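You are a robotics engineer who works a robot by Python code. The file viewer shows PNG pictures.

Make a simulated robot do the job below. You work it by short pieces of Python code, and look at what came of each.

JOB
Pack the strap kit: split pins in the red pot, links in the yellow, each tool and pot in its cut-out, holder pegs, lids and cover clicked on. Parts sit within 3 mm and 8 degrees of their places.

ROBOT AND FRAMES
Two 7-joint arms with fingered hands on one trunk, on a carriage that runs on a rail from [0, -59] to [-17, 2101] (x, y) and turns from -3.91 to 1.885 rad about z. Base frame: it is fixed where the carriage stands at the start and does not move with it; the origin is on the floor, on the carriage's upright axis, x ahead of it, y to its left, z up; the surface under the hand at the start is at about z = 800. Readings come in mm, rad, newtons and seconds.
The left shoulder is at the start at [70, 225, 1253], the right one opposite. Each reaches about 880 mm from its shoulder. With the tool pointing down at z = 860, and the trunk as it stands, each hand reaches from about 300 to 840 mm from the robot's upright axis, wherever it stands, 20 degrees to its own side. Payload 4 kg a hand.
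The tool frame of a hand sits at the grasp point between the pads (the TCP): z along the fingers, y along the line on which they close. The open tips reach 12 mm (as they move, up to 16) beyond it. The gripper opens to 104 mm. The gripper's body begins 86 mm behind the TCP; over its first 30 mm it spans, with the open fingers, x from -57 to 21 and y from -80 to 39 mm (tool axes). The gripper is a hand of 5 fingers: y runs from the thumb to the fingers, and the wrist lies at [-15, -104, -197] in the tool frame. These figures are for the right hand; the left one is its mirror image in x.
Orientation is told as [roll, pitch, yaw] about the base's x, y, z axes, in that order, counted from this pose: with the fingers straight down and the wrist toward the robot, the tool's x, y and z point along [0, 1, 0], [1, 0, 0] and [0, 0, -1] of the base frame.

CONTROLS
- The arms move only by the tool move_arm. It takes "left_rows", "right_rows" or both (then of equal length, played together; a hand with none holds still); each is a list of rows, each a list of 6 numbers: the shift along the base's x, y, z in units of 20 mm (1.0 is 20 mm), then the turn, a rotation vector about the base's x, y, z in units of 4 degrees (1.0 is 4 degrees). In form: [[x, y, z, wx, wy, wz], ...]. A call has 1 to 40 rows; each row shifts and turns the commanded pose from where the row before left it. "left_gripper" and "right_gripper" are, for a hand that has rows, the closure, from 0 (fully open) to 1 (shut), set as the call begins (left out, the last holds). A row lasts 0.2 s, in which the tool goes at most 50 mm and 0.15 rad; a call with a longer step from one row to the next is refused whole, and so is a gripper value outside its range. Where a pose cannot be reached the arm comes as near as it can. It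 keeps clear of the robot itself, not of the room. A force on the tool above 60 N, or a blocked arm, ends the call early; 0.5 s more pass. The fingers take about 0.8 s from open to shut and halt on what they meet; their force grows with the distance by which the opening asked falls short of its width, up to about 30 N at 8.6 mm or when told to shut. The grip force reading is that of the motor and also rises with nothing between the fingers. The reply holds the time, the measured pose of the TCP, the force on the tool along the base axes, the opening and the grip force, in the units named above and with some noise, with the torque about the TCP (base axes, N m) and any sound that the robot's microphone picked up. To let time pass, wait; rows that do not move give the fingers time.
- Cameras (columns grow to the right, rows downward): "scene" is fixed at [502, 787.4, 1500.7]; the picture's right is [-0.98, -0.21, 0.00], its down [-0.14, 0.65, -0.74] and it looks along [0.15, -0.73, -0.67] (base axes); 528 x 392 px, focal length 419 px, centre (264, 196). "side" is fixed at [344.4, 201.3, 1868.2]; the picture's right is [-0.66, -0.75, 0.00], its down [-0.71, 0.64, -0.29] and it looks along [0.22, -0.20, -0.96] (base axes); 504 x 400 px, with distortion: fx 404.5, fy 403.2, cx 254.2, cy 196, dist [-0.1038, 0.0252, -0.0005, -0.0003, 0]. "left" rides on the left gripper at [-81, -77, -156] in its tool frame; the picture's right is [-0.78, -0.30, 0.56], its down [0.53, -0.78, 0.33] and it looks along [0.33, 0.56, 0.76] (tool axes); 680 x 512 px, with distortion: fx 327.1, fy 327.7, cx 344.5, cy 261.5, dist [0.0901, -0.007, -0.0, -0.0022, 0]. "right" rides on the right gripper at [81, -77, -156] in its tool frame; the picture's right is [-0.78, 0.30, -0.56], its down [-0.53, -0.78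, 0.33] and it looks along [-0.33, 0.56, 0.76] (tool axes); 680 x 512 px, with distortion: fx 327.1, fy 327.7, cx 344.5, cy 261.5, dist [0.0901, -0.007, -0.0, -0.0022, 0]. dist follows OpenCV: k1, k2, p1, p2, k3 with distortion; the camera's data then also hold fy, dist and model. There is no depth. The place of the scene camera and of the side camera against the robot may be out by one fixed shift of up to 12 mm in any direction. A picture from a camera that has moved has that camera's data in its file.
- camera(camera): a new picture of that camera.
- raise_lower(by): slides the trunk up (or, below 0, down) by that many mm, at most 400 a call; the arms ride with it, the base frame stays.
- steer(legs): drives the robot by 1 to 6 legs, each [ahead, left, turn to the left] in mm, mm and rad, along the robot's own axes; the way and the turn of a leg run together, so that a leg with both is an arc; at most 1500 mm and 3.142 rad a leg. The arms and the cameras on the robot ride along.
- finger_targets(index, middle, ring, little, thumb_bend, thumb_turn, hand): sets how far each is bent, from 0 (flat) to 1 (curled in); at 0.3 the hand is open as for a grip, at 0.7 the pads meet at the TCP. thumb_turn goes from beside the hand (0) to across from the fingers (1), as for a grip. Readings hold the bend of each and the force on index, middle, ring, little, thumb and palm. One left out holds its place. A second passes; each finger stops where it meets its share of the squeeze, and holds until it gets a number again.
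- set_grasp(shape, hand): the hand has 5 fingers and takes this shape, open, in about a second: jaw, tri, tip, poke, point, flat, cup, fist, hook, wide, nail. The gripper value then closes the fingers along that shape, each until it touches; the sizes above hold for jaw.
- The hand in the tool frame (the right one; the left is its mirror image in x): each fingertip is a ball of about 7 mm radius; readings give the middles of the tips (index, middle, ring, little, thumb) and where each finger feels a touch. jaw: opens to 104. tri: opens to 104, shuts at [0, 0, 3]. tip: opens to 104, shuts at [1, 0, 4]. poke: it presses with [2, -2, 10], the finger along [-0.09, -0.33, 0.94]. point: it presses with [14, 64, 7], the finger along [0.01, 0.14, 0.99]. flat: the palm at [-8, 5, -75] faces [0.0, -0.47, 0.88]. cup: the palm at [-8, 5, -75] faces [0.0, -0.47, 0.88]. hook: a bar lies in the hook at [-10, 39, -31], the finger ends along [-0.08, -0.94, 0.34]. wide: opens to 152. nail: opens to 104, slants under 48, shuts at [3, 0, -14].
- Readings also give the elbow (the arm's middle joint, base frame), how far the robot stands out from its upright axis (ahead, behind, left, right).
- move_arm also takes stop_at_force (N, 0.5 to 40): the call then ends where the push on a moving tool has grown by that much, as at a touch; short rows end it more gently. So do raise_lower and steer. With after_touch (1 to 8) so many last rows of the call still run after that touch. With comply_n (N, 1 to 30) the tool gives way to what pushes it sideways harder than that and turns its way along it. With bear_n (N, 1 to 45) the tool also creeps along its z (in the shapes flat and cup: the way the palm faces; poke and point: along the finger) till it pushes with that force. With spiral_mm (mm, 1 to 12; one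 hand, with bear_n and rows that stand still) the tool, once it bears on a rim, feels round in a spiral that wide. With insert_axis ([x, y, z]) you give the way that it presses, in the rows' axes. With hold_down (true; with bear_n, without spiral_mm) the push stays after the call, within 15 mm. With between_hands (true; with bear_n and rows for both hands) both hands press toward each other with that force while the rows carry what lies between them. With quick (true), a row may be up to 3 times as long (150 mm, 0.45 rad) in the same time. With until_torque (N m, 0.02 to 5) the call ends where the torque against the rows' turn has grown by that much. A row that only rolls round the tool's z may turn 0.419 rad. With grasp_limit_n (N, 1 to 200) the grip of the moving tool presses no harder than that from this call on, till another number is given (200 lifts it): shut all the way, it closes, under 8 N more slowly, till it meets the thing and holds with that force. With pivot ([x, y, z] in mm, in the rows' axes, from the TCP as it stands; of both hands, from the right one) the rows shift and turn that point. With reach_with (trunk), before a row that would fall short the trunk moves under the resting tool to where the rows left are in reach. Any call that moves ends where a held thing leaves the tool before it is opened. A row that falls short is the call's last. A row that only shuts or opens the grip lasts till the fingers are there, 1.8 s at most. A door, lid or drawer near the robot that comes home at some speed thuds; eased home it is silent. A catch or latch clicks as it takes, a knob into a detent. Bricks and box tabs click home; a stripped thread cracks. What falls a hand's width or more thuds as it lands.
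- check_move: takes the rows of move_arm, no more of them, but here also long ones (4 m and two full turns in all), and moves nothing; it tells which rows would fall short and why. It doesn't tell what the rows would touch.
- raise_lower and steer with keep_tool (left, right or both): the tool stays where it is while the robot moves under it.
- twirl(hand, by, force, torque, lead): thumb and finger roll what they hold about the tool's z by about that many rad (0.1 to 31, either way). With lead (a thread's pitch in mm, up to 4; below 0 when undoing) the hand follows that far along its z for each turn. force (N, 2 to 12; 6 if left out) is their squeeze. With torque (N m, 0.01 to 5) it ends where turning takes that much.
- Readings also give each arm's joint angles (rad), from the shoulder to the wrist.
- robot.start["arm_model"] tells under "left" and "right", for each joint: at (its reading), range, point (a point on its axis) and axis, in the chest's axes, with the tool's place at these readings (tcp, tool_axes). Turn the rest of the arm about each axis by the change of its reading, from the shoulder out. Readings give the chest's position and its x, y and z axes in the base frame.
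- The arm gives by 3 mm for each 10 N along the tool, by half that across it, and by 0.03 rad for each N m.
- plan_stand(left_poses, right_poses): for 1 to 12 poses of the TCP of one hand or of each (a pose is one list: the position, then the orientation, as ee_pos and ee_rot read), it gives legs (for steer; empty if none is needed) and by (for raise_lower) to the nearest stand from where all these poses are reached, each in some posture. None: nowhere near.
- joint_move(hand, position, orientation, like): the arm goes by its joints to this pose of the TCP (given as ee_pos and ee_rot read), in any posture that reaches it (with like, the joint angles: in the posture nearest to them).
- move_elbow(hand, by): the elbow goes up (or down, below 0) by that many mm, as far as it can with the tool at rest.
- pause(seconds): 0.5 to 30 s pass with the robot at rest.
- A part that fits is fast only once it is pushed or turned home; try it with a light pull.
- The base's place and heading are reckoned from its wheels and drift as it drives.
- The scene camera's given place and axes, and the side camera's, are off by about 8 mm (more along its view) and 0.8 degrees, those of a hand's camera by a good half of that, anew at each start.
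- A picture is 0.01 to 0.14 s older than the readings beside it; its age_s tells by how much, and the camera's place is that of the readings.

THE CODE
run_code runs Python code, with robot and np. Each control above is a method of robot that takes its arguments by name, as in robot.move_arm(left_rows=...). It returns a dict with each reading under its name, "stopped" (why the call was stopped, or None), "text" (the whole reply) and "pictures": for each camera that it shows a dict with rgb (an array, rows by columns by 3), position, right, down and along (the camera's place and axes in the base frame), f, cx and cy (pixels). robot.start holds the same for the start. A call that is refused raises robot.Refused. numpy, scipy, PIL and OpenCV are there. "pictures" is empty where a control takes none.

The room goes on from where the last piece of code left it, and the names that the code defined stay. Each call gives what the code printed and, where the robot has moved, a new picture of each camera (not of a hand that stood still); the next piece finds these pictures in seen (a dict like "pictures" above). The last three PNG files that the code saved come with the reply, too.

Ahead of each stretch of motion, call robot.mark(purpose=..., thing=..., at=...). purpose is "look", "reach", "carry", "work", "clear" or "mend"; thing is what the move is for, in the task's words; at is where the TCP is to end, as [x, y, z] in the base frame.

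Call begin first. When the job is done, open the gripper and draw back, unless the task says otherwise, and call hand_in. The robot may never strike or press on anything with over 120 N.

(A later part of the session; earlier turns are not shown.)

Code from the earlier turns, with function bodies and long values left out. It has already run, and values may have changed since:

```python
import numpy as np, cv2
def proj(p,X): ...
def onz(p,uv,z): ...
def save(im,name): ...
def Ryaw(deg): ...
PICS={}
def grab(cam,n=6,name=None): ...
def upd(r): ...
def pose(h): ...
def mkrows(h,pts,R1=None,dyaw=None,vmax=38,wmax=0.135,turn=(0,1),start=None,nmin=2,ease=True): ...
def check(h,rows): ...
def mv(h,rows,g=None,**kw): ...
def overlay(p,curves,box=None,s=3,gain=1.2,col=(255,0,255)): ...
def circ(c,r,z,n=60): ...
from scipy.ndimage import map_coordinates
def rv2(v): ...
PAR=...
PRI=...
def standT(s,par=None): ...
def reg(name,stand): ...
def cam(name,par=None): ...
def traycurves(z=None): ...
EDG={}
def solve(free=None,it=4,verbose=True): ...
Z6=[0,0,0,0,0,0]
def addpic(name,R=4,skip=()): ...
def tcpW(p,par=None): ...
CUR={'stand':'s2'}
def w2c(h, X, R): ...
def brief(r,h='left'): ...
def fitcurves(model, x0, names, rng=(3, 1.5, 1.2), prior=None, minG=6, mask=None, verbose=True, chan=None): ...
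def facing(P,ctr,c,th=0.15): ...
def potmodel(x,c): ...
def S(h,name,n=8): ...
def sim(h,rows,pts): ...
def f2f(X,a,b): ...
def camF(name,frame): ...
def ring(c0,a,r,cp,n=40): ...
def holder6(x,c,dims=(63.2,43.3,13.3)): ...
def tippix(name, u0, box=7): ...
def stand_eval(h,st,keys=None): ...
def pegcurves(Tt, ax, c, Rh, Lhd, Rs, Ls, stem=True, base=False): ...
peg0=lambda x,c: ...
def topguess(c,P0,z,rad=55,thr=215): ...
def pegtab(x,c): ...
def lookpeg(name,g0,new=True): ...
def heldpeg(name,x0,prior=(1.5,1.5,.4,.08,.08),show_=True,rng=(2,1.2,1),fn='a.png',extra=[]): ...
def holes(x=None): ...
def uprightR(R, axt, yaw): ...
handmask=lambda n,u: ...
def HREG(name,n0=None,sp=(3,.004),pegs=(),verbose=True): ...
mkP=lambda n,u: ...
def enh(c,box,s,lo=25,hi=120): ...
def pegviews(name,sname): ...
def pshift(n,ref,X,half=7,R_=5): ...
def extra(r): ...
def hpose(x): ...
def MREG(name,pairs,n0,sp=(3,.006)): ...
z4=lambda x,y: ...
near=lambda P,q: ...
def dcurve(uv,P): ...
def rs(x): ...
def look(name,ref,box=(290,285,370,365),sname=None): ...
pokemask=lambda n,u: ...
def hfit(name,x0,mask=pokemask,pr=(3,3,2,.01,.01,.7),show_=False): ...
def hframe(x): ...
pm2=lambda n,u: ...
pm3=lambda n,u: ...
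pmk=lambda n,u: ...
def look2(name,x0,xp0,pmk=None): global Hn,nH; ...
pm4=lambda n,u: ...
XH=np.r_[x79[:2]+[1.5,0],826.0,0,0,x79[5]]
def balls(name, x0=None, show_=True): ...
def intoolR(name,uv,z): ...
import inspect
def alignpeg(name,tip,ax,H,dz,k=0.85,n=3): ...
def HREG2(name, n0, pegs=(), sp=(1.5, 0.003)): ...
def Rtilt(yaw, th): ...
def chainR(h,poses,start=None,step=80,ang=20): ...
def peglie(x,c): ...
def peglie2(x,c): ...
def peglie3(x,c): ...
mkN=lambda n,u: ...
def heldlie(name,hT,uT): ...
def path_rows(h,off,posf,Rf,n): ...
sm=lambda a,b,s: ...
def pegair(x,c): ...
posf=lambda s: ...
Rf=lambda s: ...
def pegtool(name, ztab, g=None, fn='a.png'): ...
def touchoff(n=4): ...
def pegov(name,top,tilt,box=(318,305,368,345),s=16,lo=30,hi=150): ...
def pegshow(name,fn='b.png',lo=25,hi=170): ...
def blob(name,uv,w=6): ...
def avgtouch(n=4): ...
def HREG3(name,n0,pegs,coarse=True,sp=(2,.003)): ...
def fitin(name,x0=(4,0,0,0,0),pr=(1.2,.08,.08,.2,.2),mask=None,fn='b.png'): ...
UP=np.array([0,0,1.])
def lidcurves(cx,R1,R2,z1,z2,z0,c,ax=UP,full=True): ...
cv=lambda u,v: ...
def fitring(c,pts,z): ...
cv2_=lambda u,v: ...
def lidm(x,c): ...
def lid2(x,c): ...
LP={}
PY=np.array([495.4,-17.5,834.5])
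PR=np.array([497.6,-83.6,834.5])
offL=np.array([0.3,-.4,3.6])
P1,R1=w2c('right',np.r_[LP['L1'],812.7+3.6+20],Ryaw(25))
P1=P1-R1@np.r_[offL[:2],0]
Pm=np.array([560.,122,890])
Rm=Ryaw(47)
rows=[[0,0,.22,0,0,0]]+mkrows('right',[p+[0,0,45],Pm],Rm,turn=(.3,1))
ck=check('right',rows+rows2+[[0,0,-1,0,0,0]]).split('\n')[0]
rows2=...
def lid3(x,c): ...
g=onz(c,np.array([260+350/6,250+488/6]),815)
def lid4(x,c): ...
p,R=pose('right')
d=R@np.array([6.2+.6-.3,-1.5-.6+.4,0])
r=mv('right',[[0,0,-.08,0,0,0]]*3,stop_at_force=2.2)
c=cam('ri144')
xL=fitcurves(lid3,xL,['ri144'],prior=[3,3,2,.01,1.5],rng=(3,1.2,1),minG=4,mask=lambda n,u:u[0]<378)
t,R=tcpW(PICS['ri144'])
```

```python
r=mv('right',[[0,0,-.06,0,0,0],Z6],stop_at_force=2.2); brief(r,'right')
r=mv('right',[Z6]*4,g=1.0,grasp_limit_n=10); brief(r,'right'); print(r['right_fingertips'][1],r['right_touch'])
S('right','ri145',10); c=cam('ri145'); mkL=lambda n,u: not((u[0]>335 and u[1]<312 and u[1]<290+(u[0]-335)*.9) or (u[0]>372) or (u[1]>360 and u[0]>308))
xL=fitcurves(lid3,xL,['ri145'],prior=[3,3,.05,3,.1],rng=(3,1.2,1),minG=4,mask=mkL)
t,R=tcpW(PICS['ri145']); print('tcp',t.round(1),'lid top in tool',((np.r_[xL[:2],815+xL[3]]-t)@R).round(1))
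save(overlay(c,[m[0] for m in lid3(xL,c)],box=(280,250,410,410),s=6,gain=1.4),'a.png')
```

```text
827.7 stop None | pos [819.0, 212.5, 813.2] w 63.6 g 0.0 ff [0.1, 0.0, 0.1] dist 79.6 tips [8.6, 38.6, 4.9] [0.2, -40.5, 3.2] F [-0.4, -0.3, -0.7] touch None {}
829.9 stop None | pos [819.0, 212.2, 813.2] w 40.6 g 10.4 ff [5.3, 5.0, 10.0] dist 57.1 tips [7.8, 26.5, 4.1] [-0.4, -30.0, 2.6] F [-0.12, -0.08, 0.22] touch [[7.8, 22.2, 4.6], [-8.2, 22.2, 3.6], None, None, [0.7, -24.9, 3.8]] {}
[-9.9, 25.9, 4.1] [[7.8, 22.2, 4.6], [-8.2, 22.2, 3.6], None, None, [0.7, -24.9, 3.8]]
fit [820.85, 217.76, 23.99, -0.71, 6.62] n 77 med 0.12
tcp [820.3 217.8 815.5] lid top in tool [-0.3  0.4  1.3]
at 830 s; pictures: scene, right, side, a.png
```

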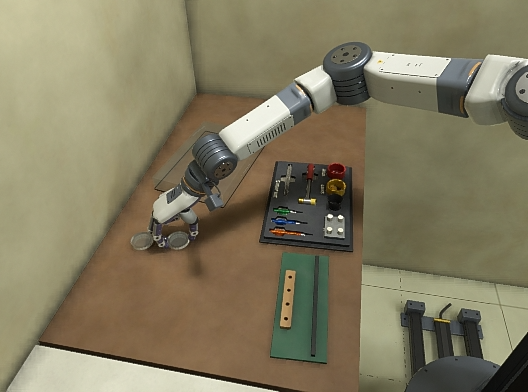

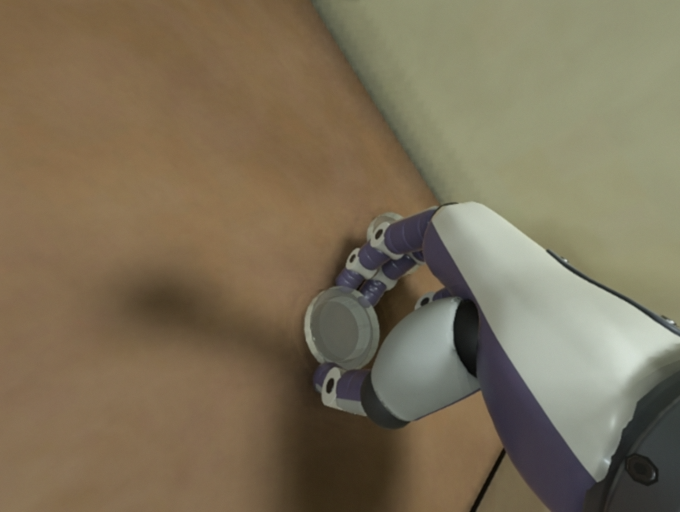

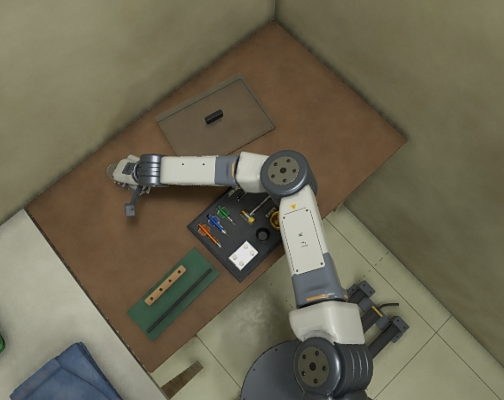

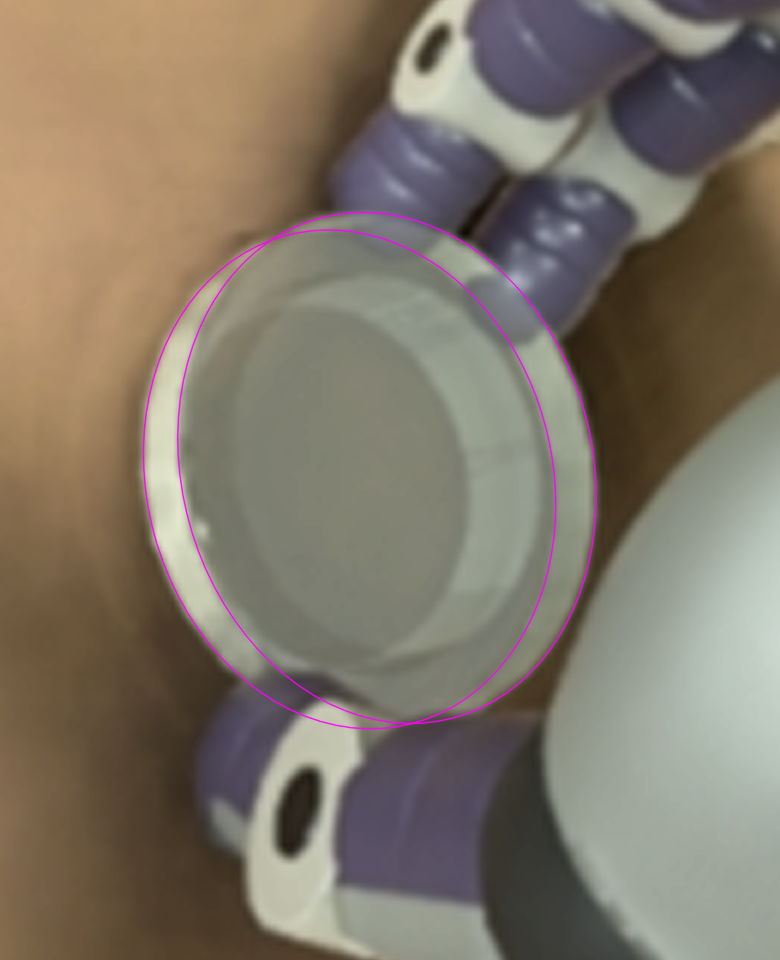

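```python
lidT=np.array([0.05,0.05,0.6]); t,R=tcpW(PICS['ri145']); nT=R.T@UP; print(nT.round(3))
Q,Sq=w2c('right',f2f(PR,'T2','s2')+[0,0,13.1+11],Ryaw(15)); print(Q)
p,R=pose('right')
rows=mkrows('right',[p+[0,0,85],Q+[50,40,50],Q+[0,0,25],Q],Sq,turn=(.1,.7),vmax=38)
ck=check('right',rows+[[0,0,-.9,0,0,0]]).split('\n')[0]; print(len(rows),ck)
pts=sim('right',rows,[[0,0,13]])[:,0]; print(pts.round(0)[::2].tolist())
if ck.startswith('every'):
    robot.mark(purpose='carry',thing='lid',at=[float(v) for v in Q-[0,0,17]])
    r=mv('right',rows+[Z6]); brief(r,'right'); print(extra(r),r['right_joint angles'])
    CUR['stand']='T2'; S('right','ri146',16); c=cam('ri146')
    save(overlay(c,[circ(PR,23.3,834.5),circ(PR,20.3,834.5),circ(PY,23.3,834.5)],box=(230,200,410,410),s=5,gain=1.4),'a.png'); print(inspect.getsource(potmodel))
```

```text
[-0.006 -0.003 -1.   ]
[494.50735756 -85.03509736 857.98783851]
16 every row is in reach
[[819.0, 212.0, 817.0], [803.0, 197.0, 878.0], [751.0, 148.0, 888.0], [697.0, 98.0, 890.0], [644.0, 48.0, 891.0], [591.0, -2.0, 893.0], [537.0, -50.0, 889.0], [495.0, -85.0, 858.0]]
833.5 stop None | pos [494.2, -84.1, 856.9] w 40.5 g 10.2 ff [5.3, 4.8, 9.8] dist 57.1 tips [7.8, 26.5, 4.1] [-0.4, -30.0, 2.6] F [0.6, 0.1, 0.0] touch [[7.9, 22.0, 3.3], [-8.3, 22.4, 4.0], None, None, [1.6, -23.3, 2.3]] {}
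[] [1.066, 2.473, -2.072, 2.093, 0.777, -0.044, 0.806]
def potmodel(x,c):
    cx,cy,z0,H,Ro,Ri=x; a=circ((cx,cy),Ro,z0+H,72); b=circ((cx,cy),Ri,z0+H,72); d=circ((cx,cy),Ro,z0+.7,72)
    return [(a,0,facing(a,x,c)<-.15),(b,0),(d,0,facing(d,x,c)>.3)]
at 834 s; pictures: scene, right, side, a.png
```

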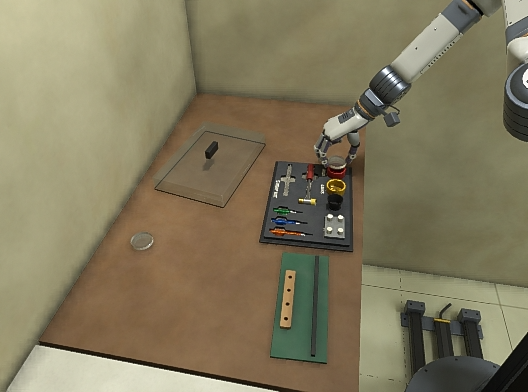

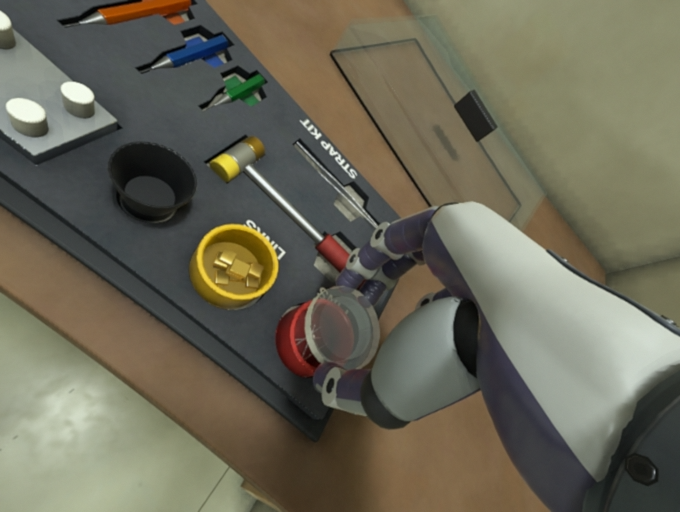

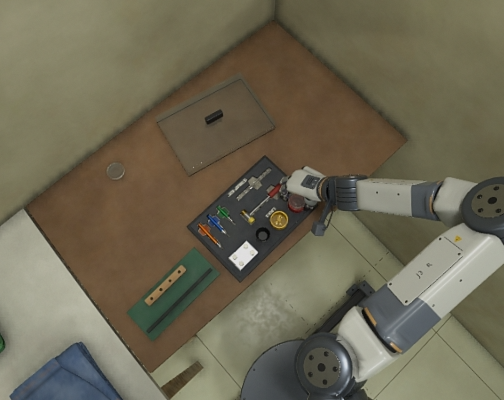

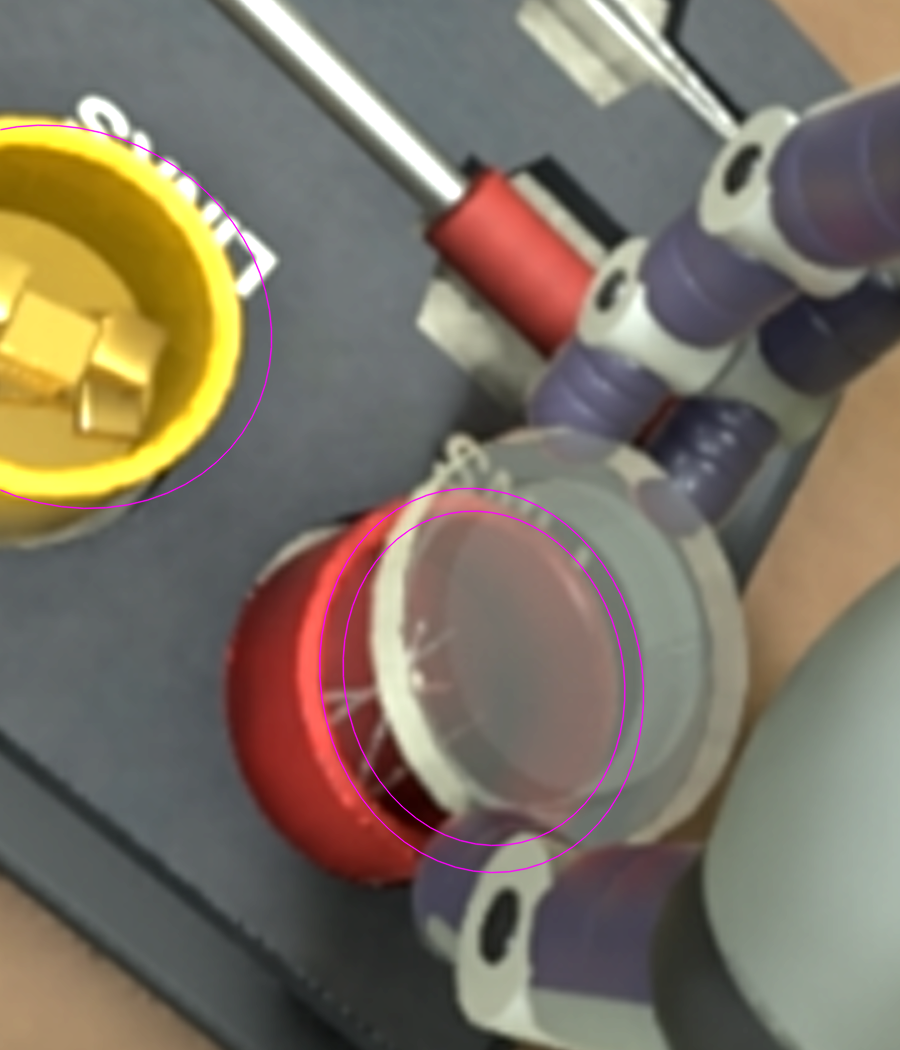

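```python
c=cam('ri146')
red=lambda I:(I[...,0]-I[...,1])*1.0
yel=lambda I:I[...,0]*.5+I[...,1]*.5-I[...,2]
def rim(x,c):
    cx,cy,z,Ro,Ri=x; a=circ((cx,cy),Ro,z,72); b=circ((cx,cy),Ri,z,72); d=circ((cx,cy),Ro,818.3,72)
    return [(a,0),(b,0)]
xy=fitcurves(rim,np.r_[PY[:2]+[-2.5,3],834.5,23.3,20.3],['ri146'],prior=[5,5,8,.05,.3],rng=(3,1.5,1),minG=6)
xr=fitcurves(rim,np.r_[PR[:2]+xy[:2]-PY[:2],xy[2:]],['ri146'],prior=[3,3,.1,.05,.05],rng=(2,1.5,1),minG=5,chan=red,mask=lambda n,u:u[1]<360)
save(overlay(c,[m[0] for m in rim(xy,c)+rim(xr,c)],box=(180,210,390,390),s=6,gain=1.3),'a.png')
```

```text
fit [495.99, -14.24, 829.28, 23.3, 20.3] n 146 med 0.25
fit [498.09, -82.63, 829.27, 23.21, 23.1] n 106 med 0.12
at 834 s; pictures: a.png
```

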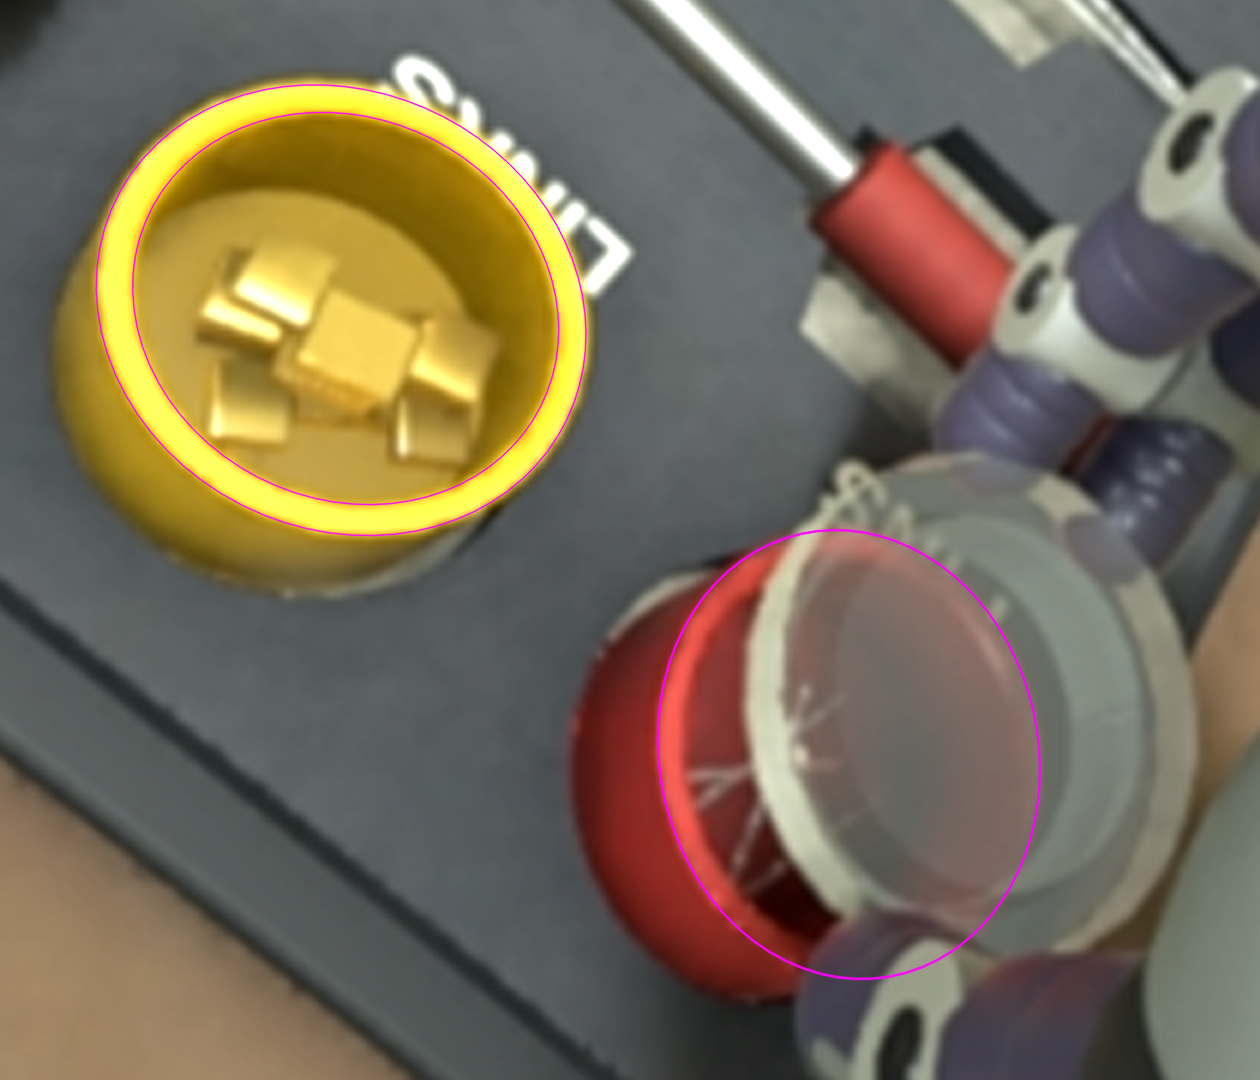

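```python
def TREG(name,n0=None,R=4,skip=()):
    PAR['n_'+name]=np.zeros(6) if n0 is None else np.array(n0,float); PRI['n_'+name]=(PAR['n_'+name].copy(),np.r_[[2.5]*3,[.006]*3])
    addpic(name,R=R,skip=skip); solve(free=['n_'+name],it=3,verbose=False); addpic(name,R=1,skip=skip); solve(free=['n_'+name],it=3,verbose=False); print(name,PAR['n_'+name].round(4).tolist())
TREG('ri146',[0.5,-2,3.5,-.003,.002,.005]); c=cam('ri146')
xy=fitcurves(rim,np.r_[PY[:2],834.5,23.3,20.3],['ri146'],prior=[5,5,.05,1,1],rng=(3,1.5,1),minG=6)
def rim2(x,c):
    cx,cy,z,Ro,Ri=x; a=circ((cx,cy),Ro,z,72); b=circ((cx,cy),Ri,z,72); return [(a,0),(b,0,facing(b,x,c)>.55)]
xr=fitcurves(rim2,np.r_[PR[:2]+[0,-1],xy[2:]],['ri146'],prior=[3,3,.05,.05,.05],rng=(1.5,1.2,1),minG=5,chan=red,mask=lambda n,u:u[1]<360)
save(overlay(c,[m[0] for m in rim(xy,c)+rim(xr,c)],box=(180,210,390,390),s=6,gain=1.3),'a.png')
save(overlay(c,[m[0] if isinstance(m,tuple) else m for m in traycurves(PAR)] if False else [],s=2,gain=1.3),'b.png')
```

```text
ri146 coarse [28.8  4.   1. ] 161
ri146 coarse [31.7  0.5  0.5] 169
ri146 [-0.3962, -2.2885, 0.4382, 0.0044, 0.0035, 0.0095]
fit [494.96, -17.34, 834.5, 22.22, 20.78] n 112 med 0.45
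fit [496.29, -84.3, 834.5, 21.26, 21.1] n 71 med 0.12
at 834 s; pictures: a.png, b.png
```

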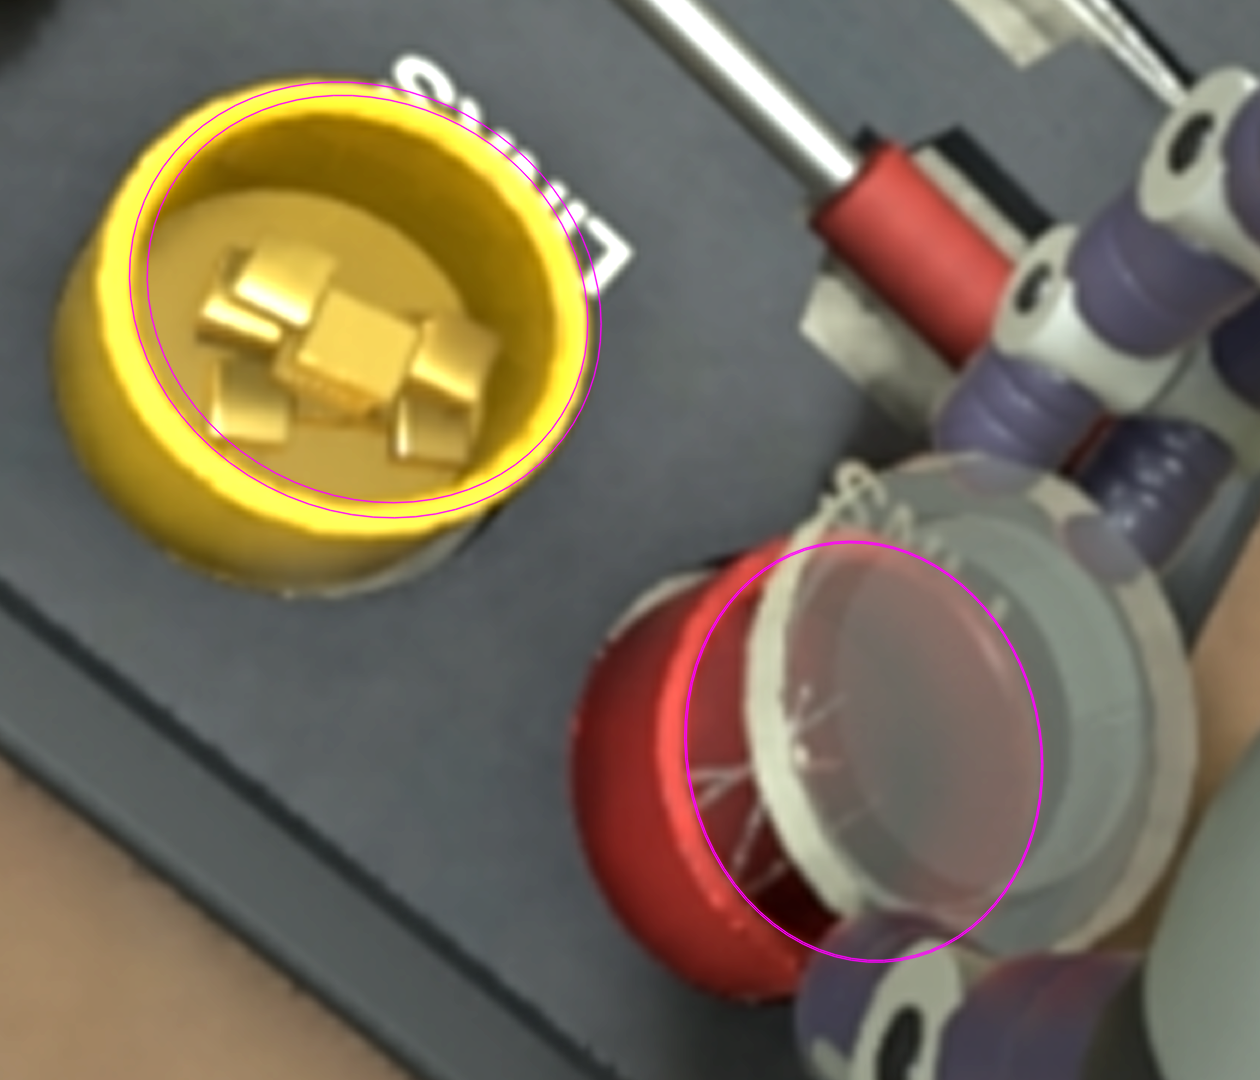

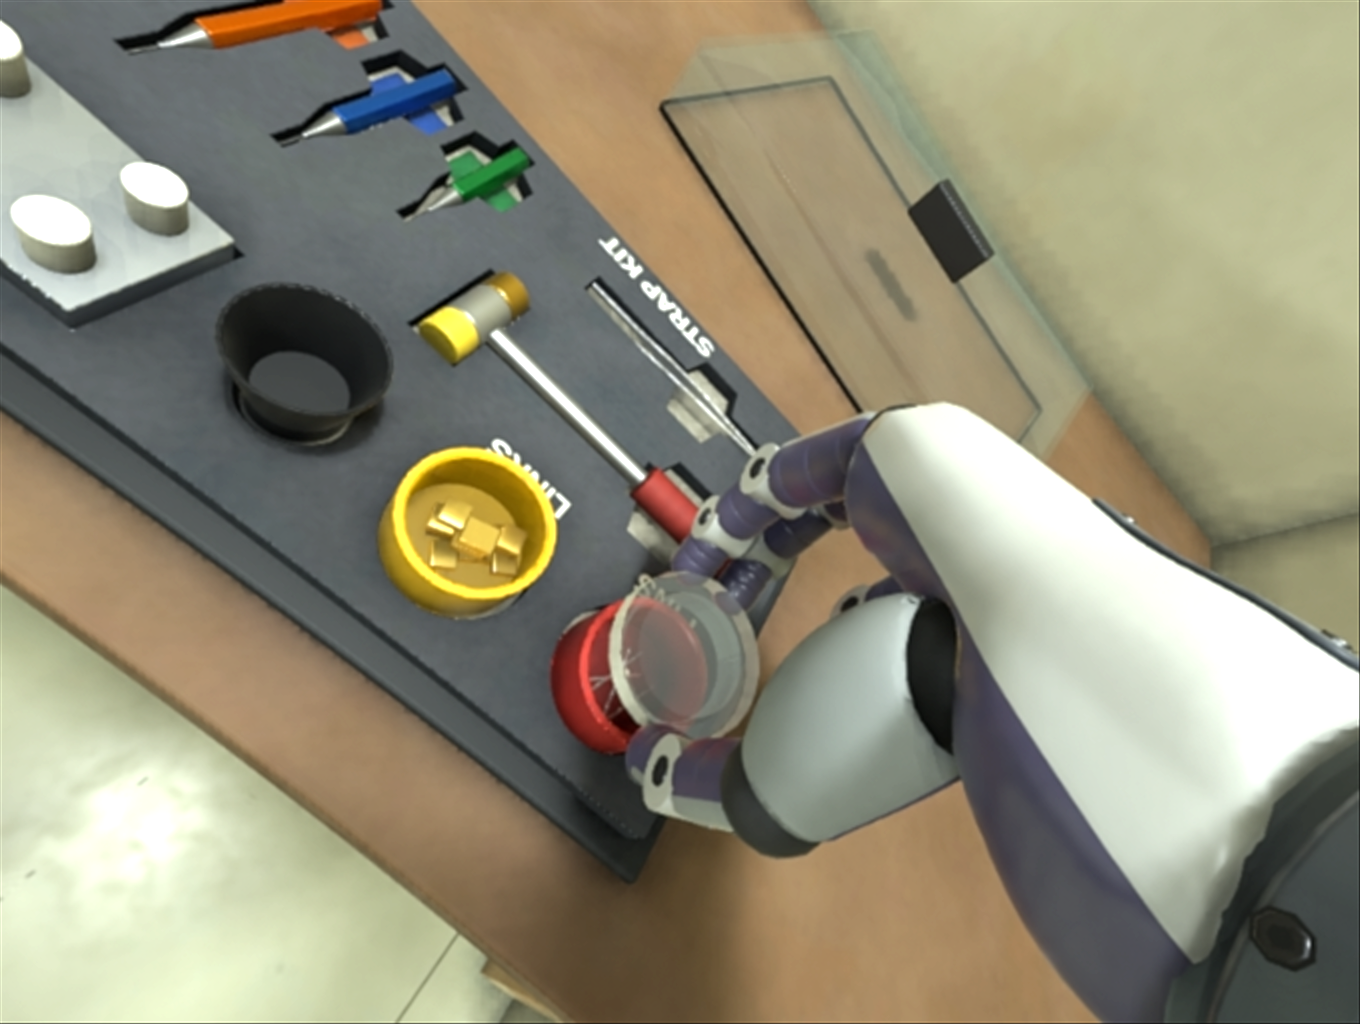

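```python
grab('scene',40,'sc44'); reg('sc44','s2'); grab('side',40,'si25'); reg('si25','s2')
t,R=tcpW(PICS['ri146']); LT=t+R@lidT; print('lid top',LT.round(1))
ims=[]
for n,w in (('sc44',20),('si25',20)):
    c=camF(n,'T2'); u=proj(c,PR+[0,15,0]).ravel(); bx=(u[0]-w,u[1]-w-2,u[0]+w,u[1]+w+6)
    cv=[circ(PR,23.3,834.5),circ(PY,23.3,834.5),circ(LT,24,LT[2]),circ(LT,24,LT[2]-6.5)]
    ims.append(np.hstack([overlay(c,[],box=bx,s=16,gain=1.4),overlay(c,cv,box=bx,s=16,gain=1.4)]))
save(ims[0],'a.png'); save(ims[1],'b.png')
print({k:np.round(v,1).tolist() for k,v in PAR.items() if k.startswith(('circ','zf'))})
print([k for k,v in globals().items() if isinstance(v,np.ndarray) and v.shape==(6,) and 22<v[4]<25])
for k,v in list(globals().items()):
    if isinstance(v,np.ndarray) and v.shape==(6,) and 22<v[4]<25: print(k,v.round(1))
```

```text
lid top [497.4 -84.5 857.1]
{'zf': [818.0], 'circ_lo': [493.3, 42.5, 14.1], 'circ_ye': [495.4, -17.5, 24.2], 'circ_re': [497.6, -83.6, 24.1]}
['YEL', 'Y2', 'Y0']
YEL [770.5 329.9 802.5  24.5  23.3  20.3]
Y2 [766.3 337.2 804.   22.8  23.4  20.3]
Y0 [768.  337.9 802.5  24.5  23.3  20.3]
at 834 s; pictures: a.png, b.png
```

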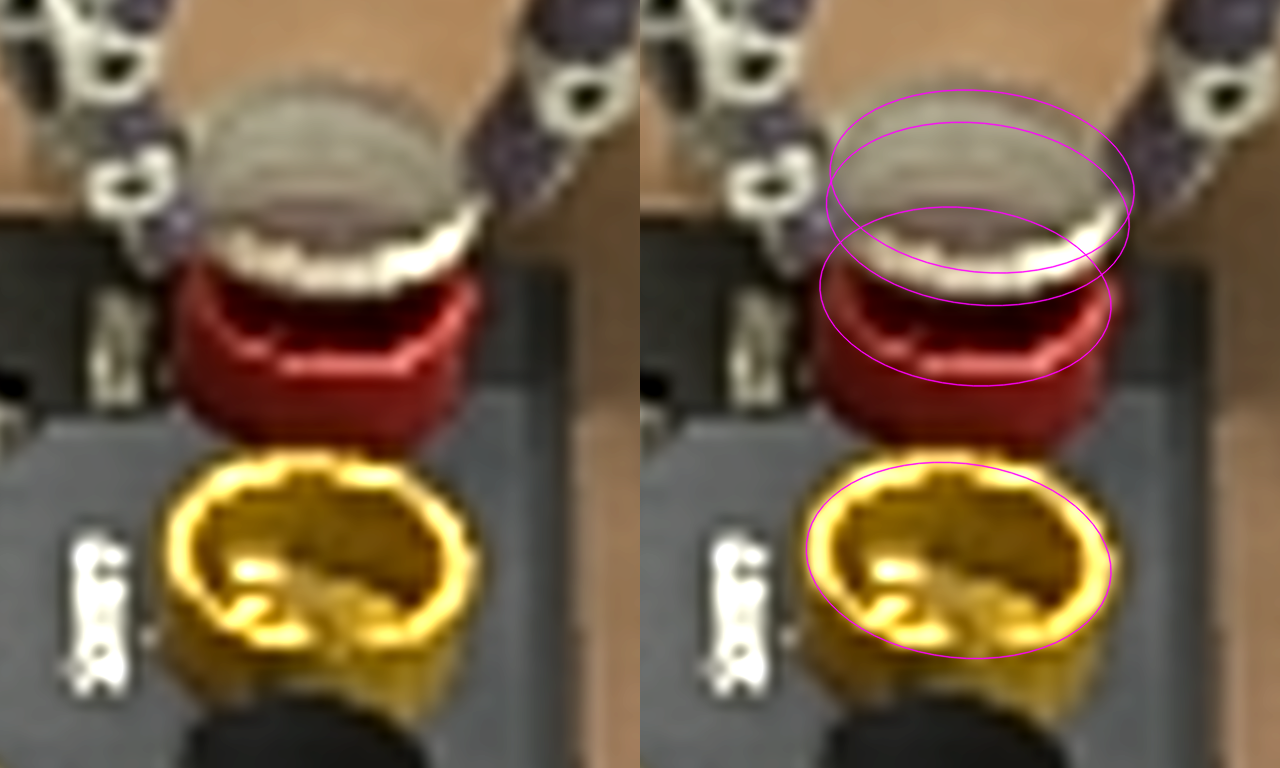

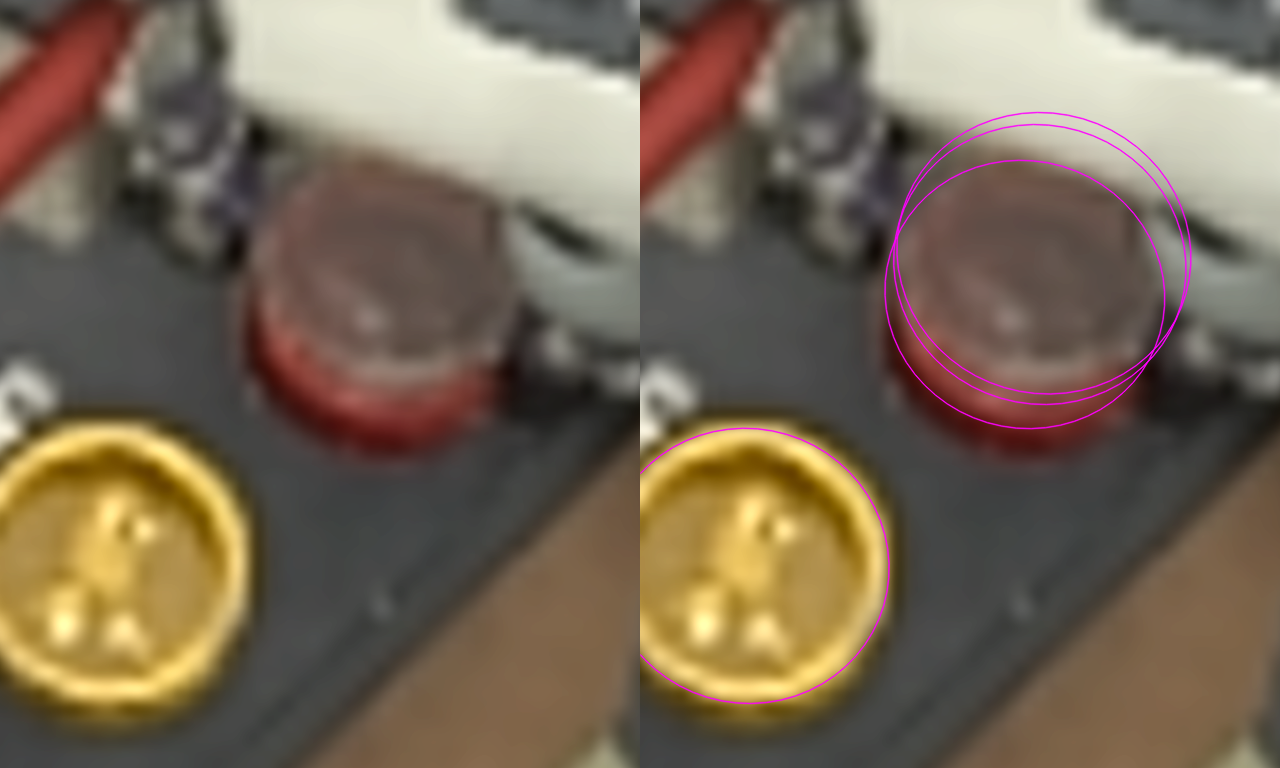

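```python
def rimm(x,c): return [(circ(x[:2],x[3],x[2],60),0)]
def ridge(c,g,z,chan,R0=21.8):
    I=cv2.GaussianBlur(chan(c['rgb'].astype(np.float32)),(0,0),.5)
    def f(x): u=proj(c,circ(x[:2],x[2],z,60)[:-1]); return -np.mean(np.log(np.clip(map_coordinates(I,[u[:,1],u[:,0]],order=3),5,None)))
    from scipy.optimize import minimize
    s=minimize(f,np.r_[g[:2],R0],method='Nelder-Mead',options=dict(xatol=.02,fatol=1e-5,initial_simplex=np.r_[g[:2],R0]+np.vstack([np.zeros(3),np.eye(3)]))); return s.x
lumR=lambda I:I[...,0]
for n in ('si22','si23','si24','sc41','sc42'):
    c=camF(n,'T2'); a=ridge(c,PY,834.5,lumR); b=ridge(c,PR,834.5,lumR); print(n,a.round(1),b.round(1),np.linalg.norm(a[:2]-b[:2]).round(1))
c=cam('ri146'); save(overlay(c,traycurves(),box=(0,0,420,460),s=2.6,gain=1.4),'a.png')
```

```text
si22 [495.8 -17.7  21.2] [497.8 -86.2  21. ] 68.5
si23 [ 472.5 -131.7   -0. ] [496.5 -95.2  25.3] 43.7
si24 [465.7 -20.1   0. ] [ 485.6 -103.5    0. ] 85.7
sc41 [491. -14.  -0.] [508.6 -84.4  14.1] 72.6
sc42 [495.5 -19.1  21.2] [497.4 -87.6  21.5] 68.5
at 834 s; pictures: a.png
```

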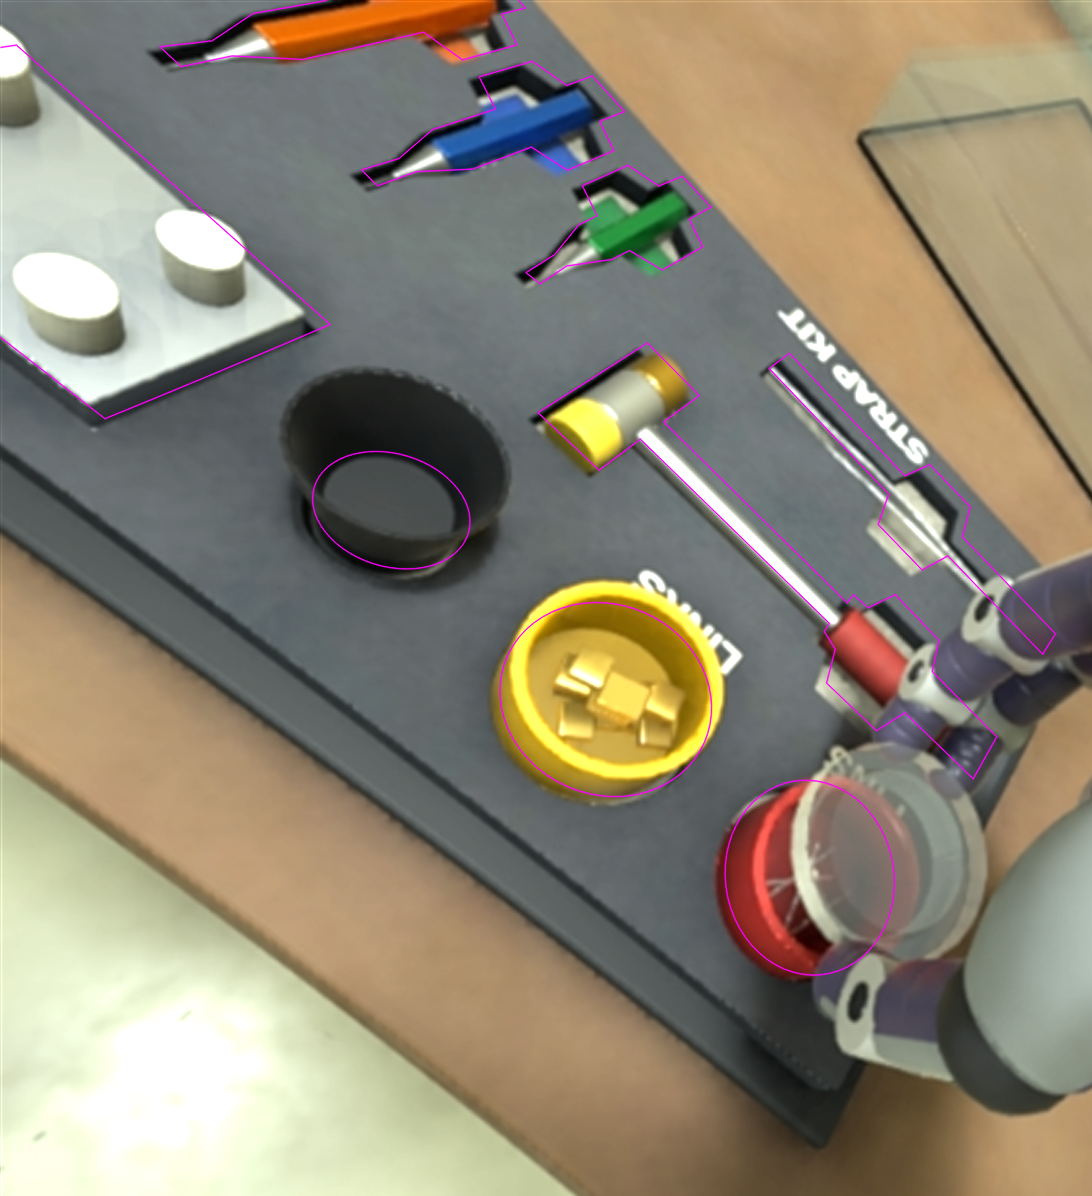

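```python
PY=np.array([495.7,-18,834.5]); PR=np.array([497.7,-86.4,834.5])
def PREG(name,n0,pots,sp=(3,.003),rng=(2,1.2,1),chanr=None):
    # register on pot rims; pots: list of (centre, covered)
    EDG.pop(name,None); n0=np.array(n0,float); PAR['n_'+name]=n0.copy(); t,R=tcpW(PICS[name])
    def model(x,c):
        out=[]
        for Pc,cov in pots:
            T=t+rv2(x[3:])@(Pc-t)+x[:3]; a=circ(T,23.3,T[2],72); b=circ(T,20.3,T[2],72)
            if cov: out+=[(a,0,(facing(a,T,c)>.45)|(facing(a,T,c)<-.3))]
            else: out+=[(a,0),(b,0)]
        return out
    x=fitcurves(model,np.zeros(6),[name],prior=[sp[0]]*3+[sp[1]]*3,mask=lambda n,u:u[1]<362 and u[0]<372,rng=rng,minG=4,chan=lambda I:I[...,0]-I[...,2])
    Rz,_=standT(PICS[name]['stand']); PAR['n_'+name]=n0-np.r_[Rz.T@x[:3],Rz.T@x[3:]]; print(name,PAR['n_'+name].round(4).tolist())
PREG('ri146',[-.4,-3.8,5.2,0,0,0],[(PY,0),(PR,1)])
def heldlid(name,x0,pr=(2,2,.3,.03,.03)):
    t,R=tcpW(PICS[name])
    def model(x,c):
        ax=R@rv2([x[3],x[4],0])@np.array([0,0,-1.]); T=t+R@x[:3]; cp=c['position']; th=np.linspace(-np.pi,np.pi,90); Rl=24*(1+(x[2]-.6)*.0055)
        return [(ring(T,ax,Rl,cp,90)[0],0,np.abs(np.cos(th))>.35),(ring(T-6.6*ax,ax,Rl,cp,90)[0],0,np.cos(th)>.35)]
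    x=fitcurves(model,x0,[name],prior=list(pr),mask=mkL,rng=(1.5,1.2,1),minG=4,chan=lambda I:I[...,1]); return x,[m[0] for m in model(x,cam(name))]
xh,cvl=heldlid('ri145',np.array([-.3,.4,1.3,0,0])); xh,cvl=heldlid('ri146',xh)
c=cam('ri146'); t,R=tcpW(PICS['ri146']); LT=t+R@xh[:3]; axl=R@rv2([xh[3],xh[4],0])@np.array([0,0,-1.]); print('lid-pot',(LT-PR).round(1),axl.round(3))
save(overlay(c,cvl+[circ(P_,R_,834.5) for P_ in (PY,PR) for R_ in (23.3,20.3)],box=(180,210,390,390),s=6,gain=1.3),'a.png')
```

```text
fit [-0.1, -0.13, -0.12, -0.0, 0.0, -0.0] n 192 med 0.06
ri146 [-0.3043, -3.6688, 5.3246, 0.0001, 0.0, 0.0003]
fit [-0.39, 0.37, 1.3, 0.0, 0.02] n 49 med 0.08
fit [-0.46, 0.4, 1.3, 0.02, 0.03] n 50 med 0.09
lid-pot [ 0.2  0.1 26.8] [ 0.025 -0.029  0.999]
at 834 s; pictures: a.png
```

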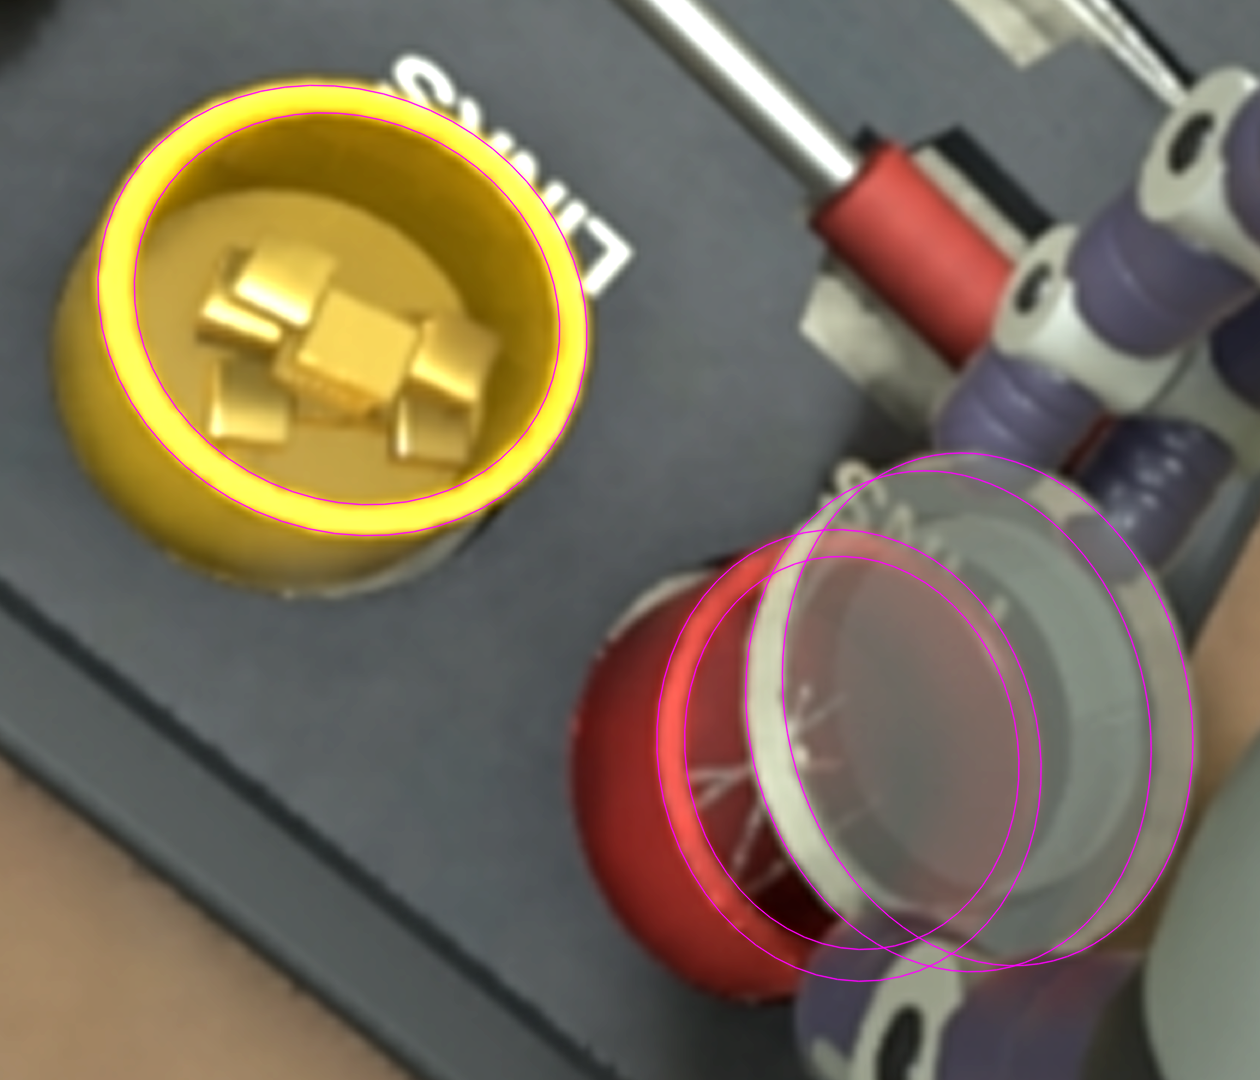

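```python
r=mv('right',[[0,0,-.2,0,0,0],[0,0,-.24,0,0,0],[0,0,-.1,0,0,0],Z6]); brief(r,'right')
def lidlook(name,prev,Pc,pots,fn='a.png'):
    global xh
    S('right',name,12); PREG(name,PAR['n_'+prev],pots); xh,cvl=heldlid(name,xh)
    c=cam(name); t,R=tcpW(PICS[name]); LT=t+R@xh[:3]; axl=R@rv2([xh[3],xh[4],0])@np.array([0,0,-1.]); print('lid-pot',(LT-Pc).round(1),axl.round(3))
    save(overlay(c,cvl+[circ(Pc,R_,834.5) for R_ in (23.3,20.3)],box=(275,270,395,390),s=8,gain=1.4),fn); return LT-Pc
d=lidlook('ri147','ri146',PR,[(PY,0),(PR,1)])
```

```text
834.4 stop None | pos [495.0, -84.1, 846.8] w 40.5 g 10.0 ff [5.3, 4.8, 10.0] dist 57.1 tips [7.8, 26.5, 4.1] [-0.4, -30.0, 2.6] F [0.5, -0.3, -0.2] touch [[8.4, 22.6, 3.3], [-7.6, 21.8, 3.9], None, None, [1.3, -24.5, 2.5]] {}
fit [0.6, 0.58, 0.7, -0.0, -0.0, -0.0] n 174 med 0.11
ri147 [-0.8859, -4.2628, 4.6279, 0.001, 0.0001, 0.0007]
fit [-0.47, 0.42, 1.31, 0.02, 0.02] n 48 med 0.11
lid-pot [ 0.4 -0.7 16.3] [ 0.019 -0.014  1.   ]
at 834 s; pictures: scene, right, side, a.png
```

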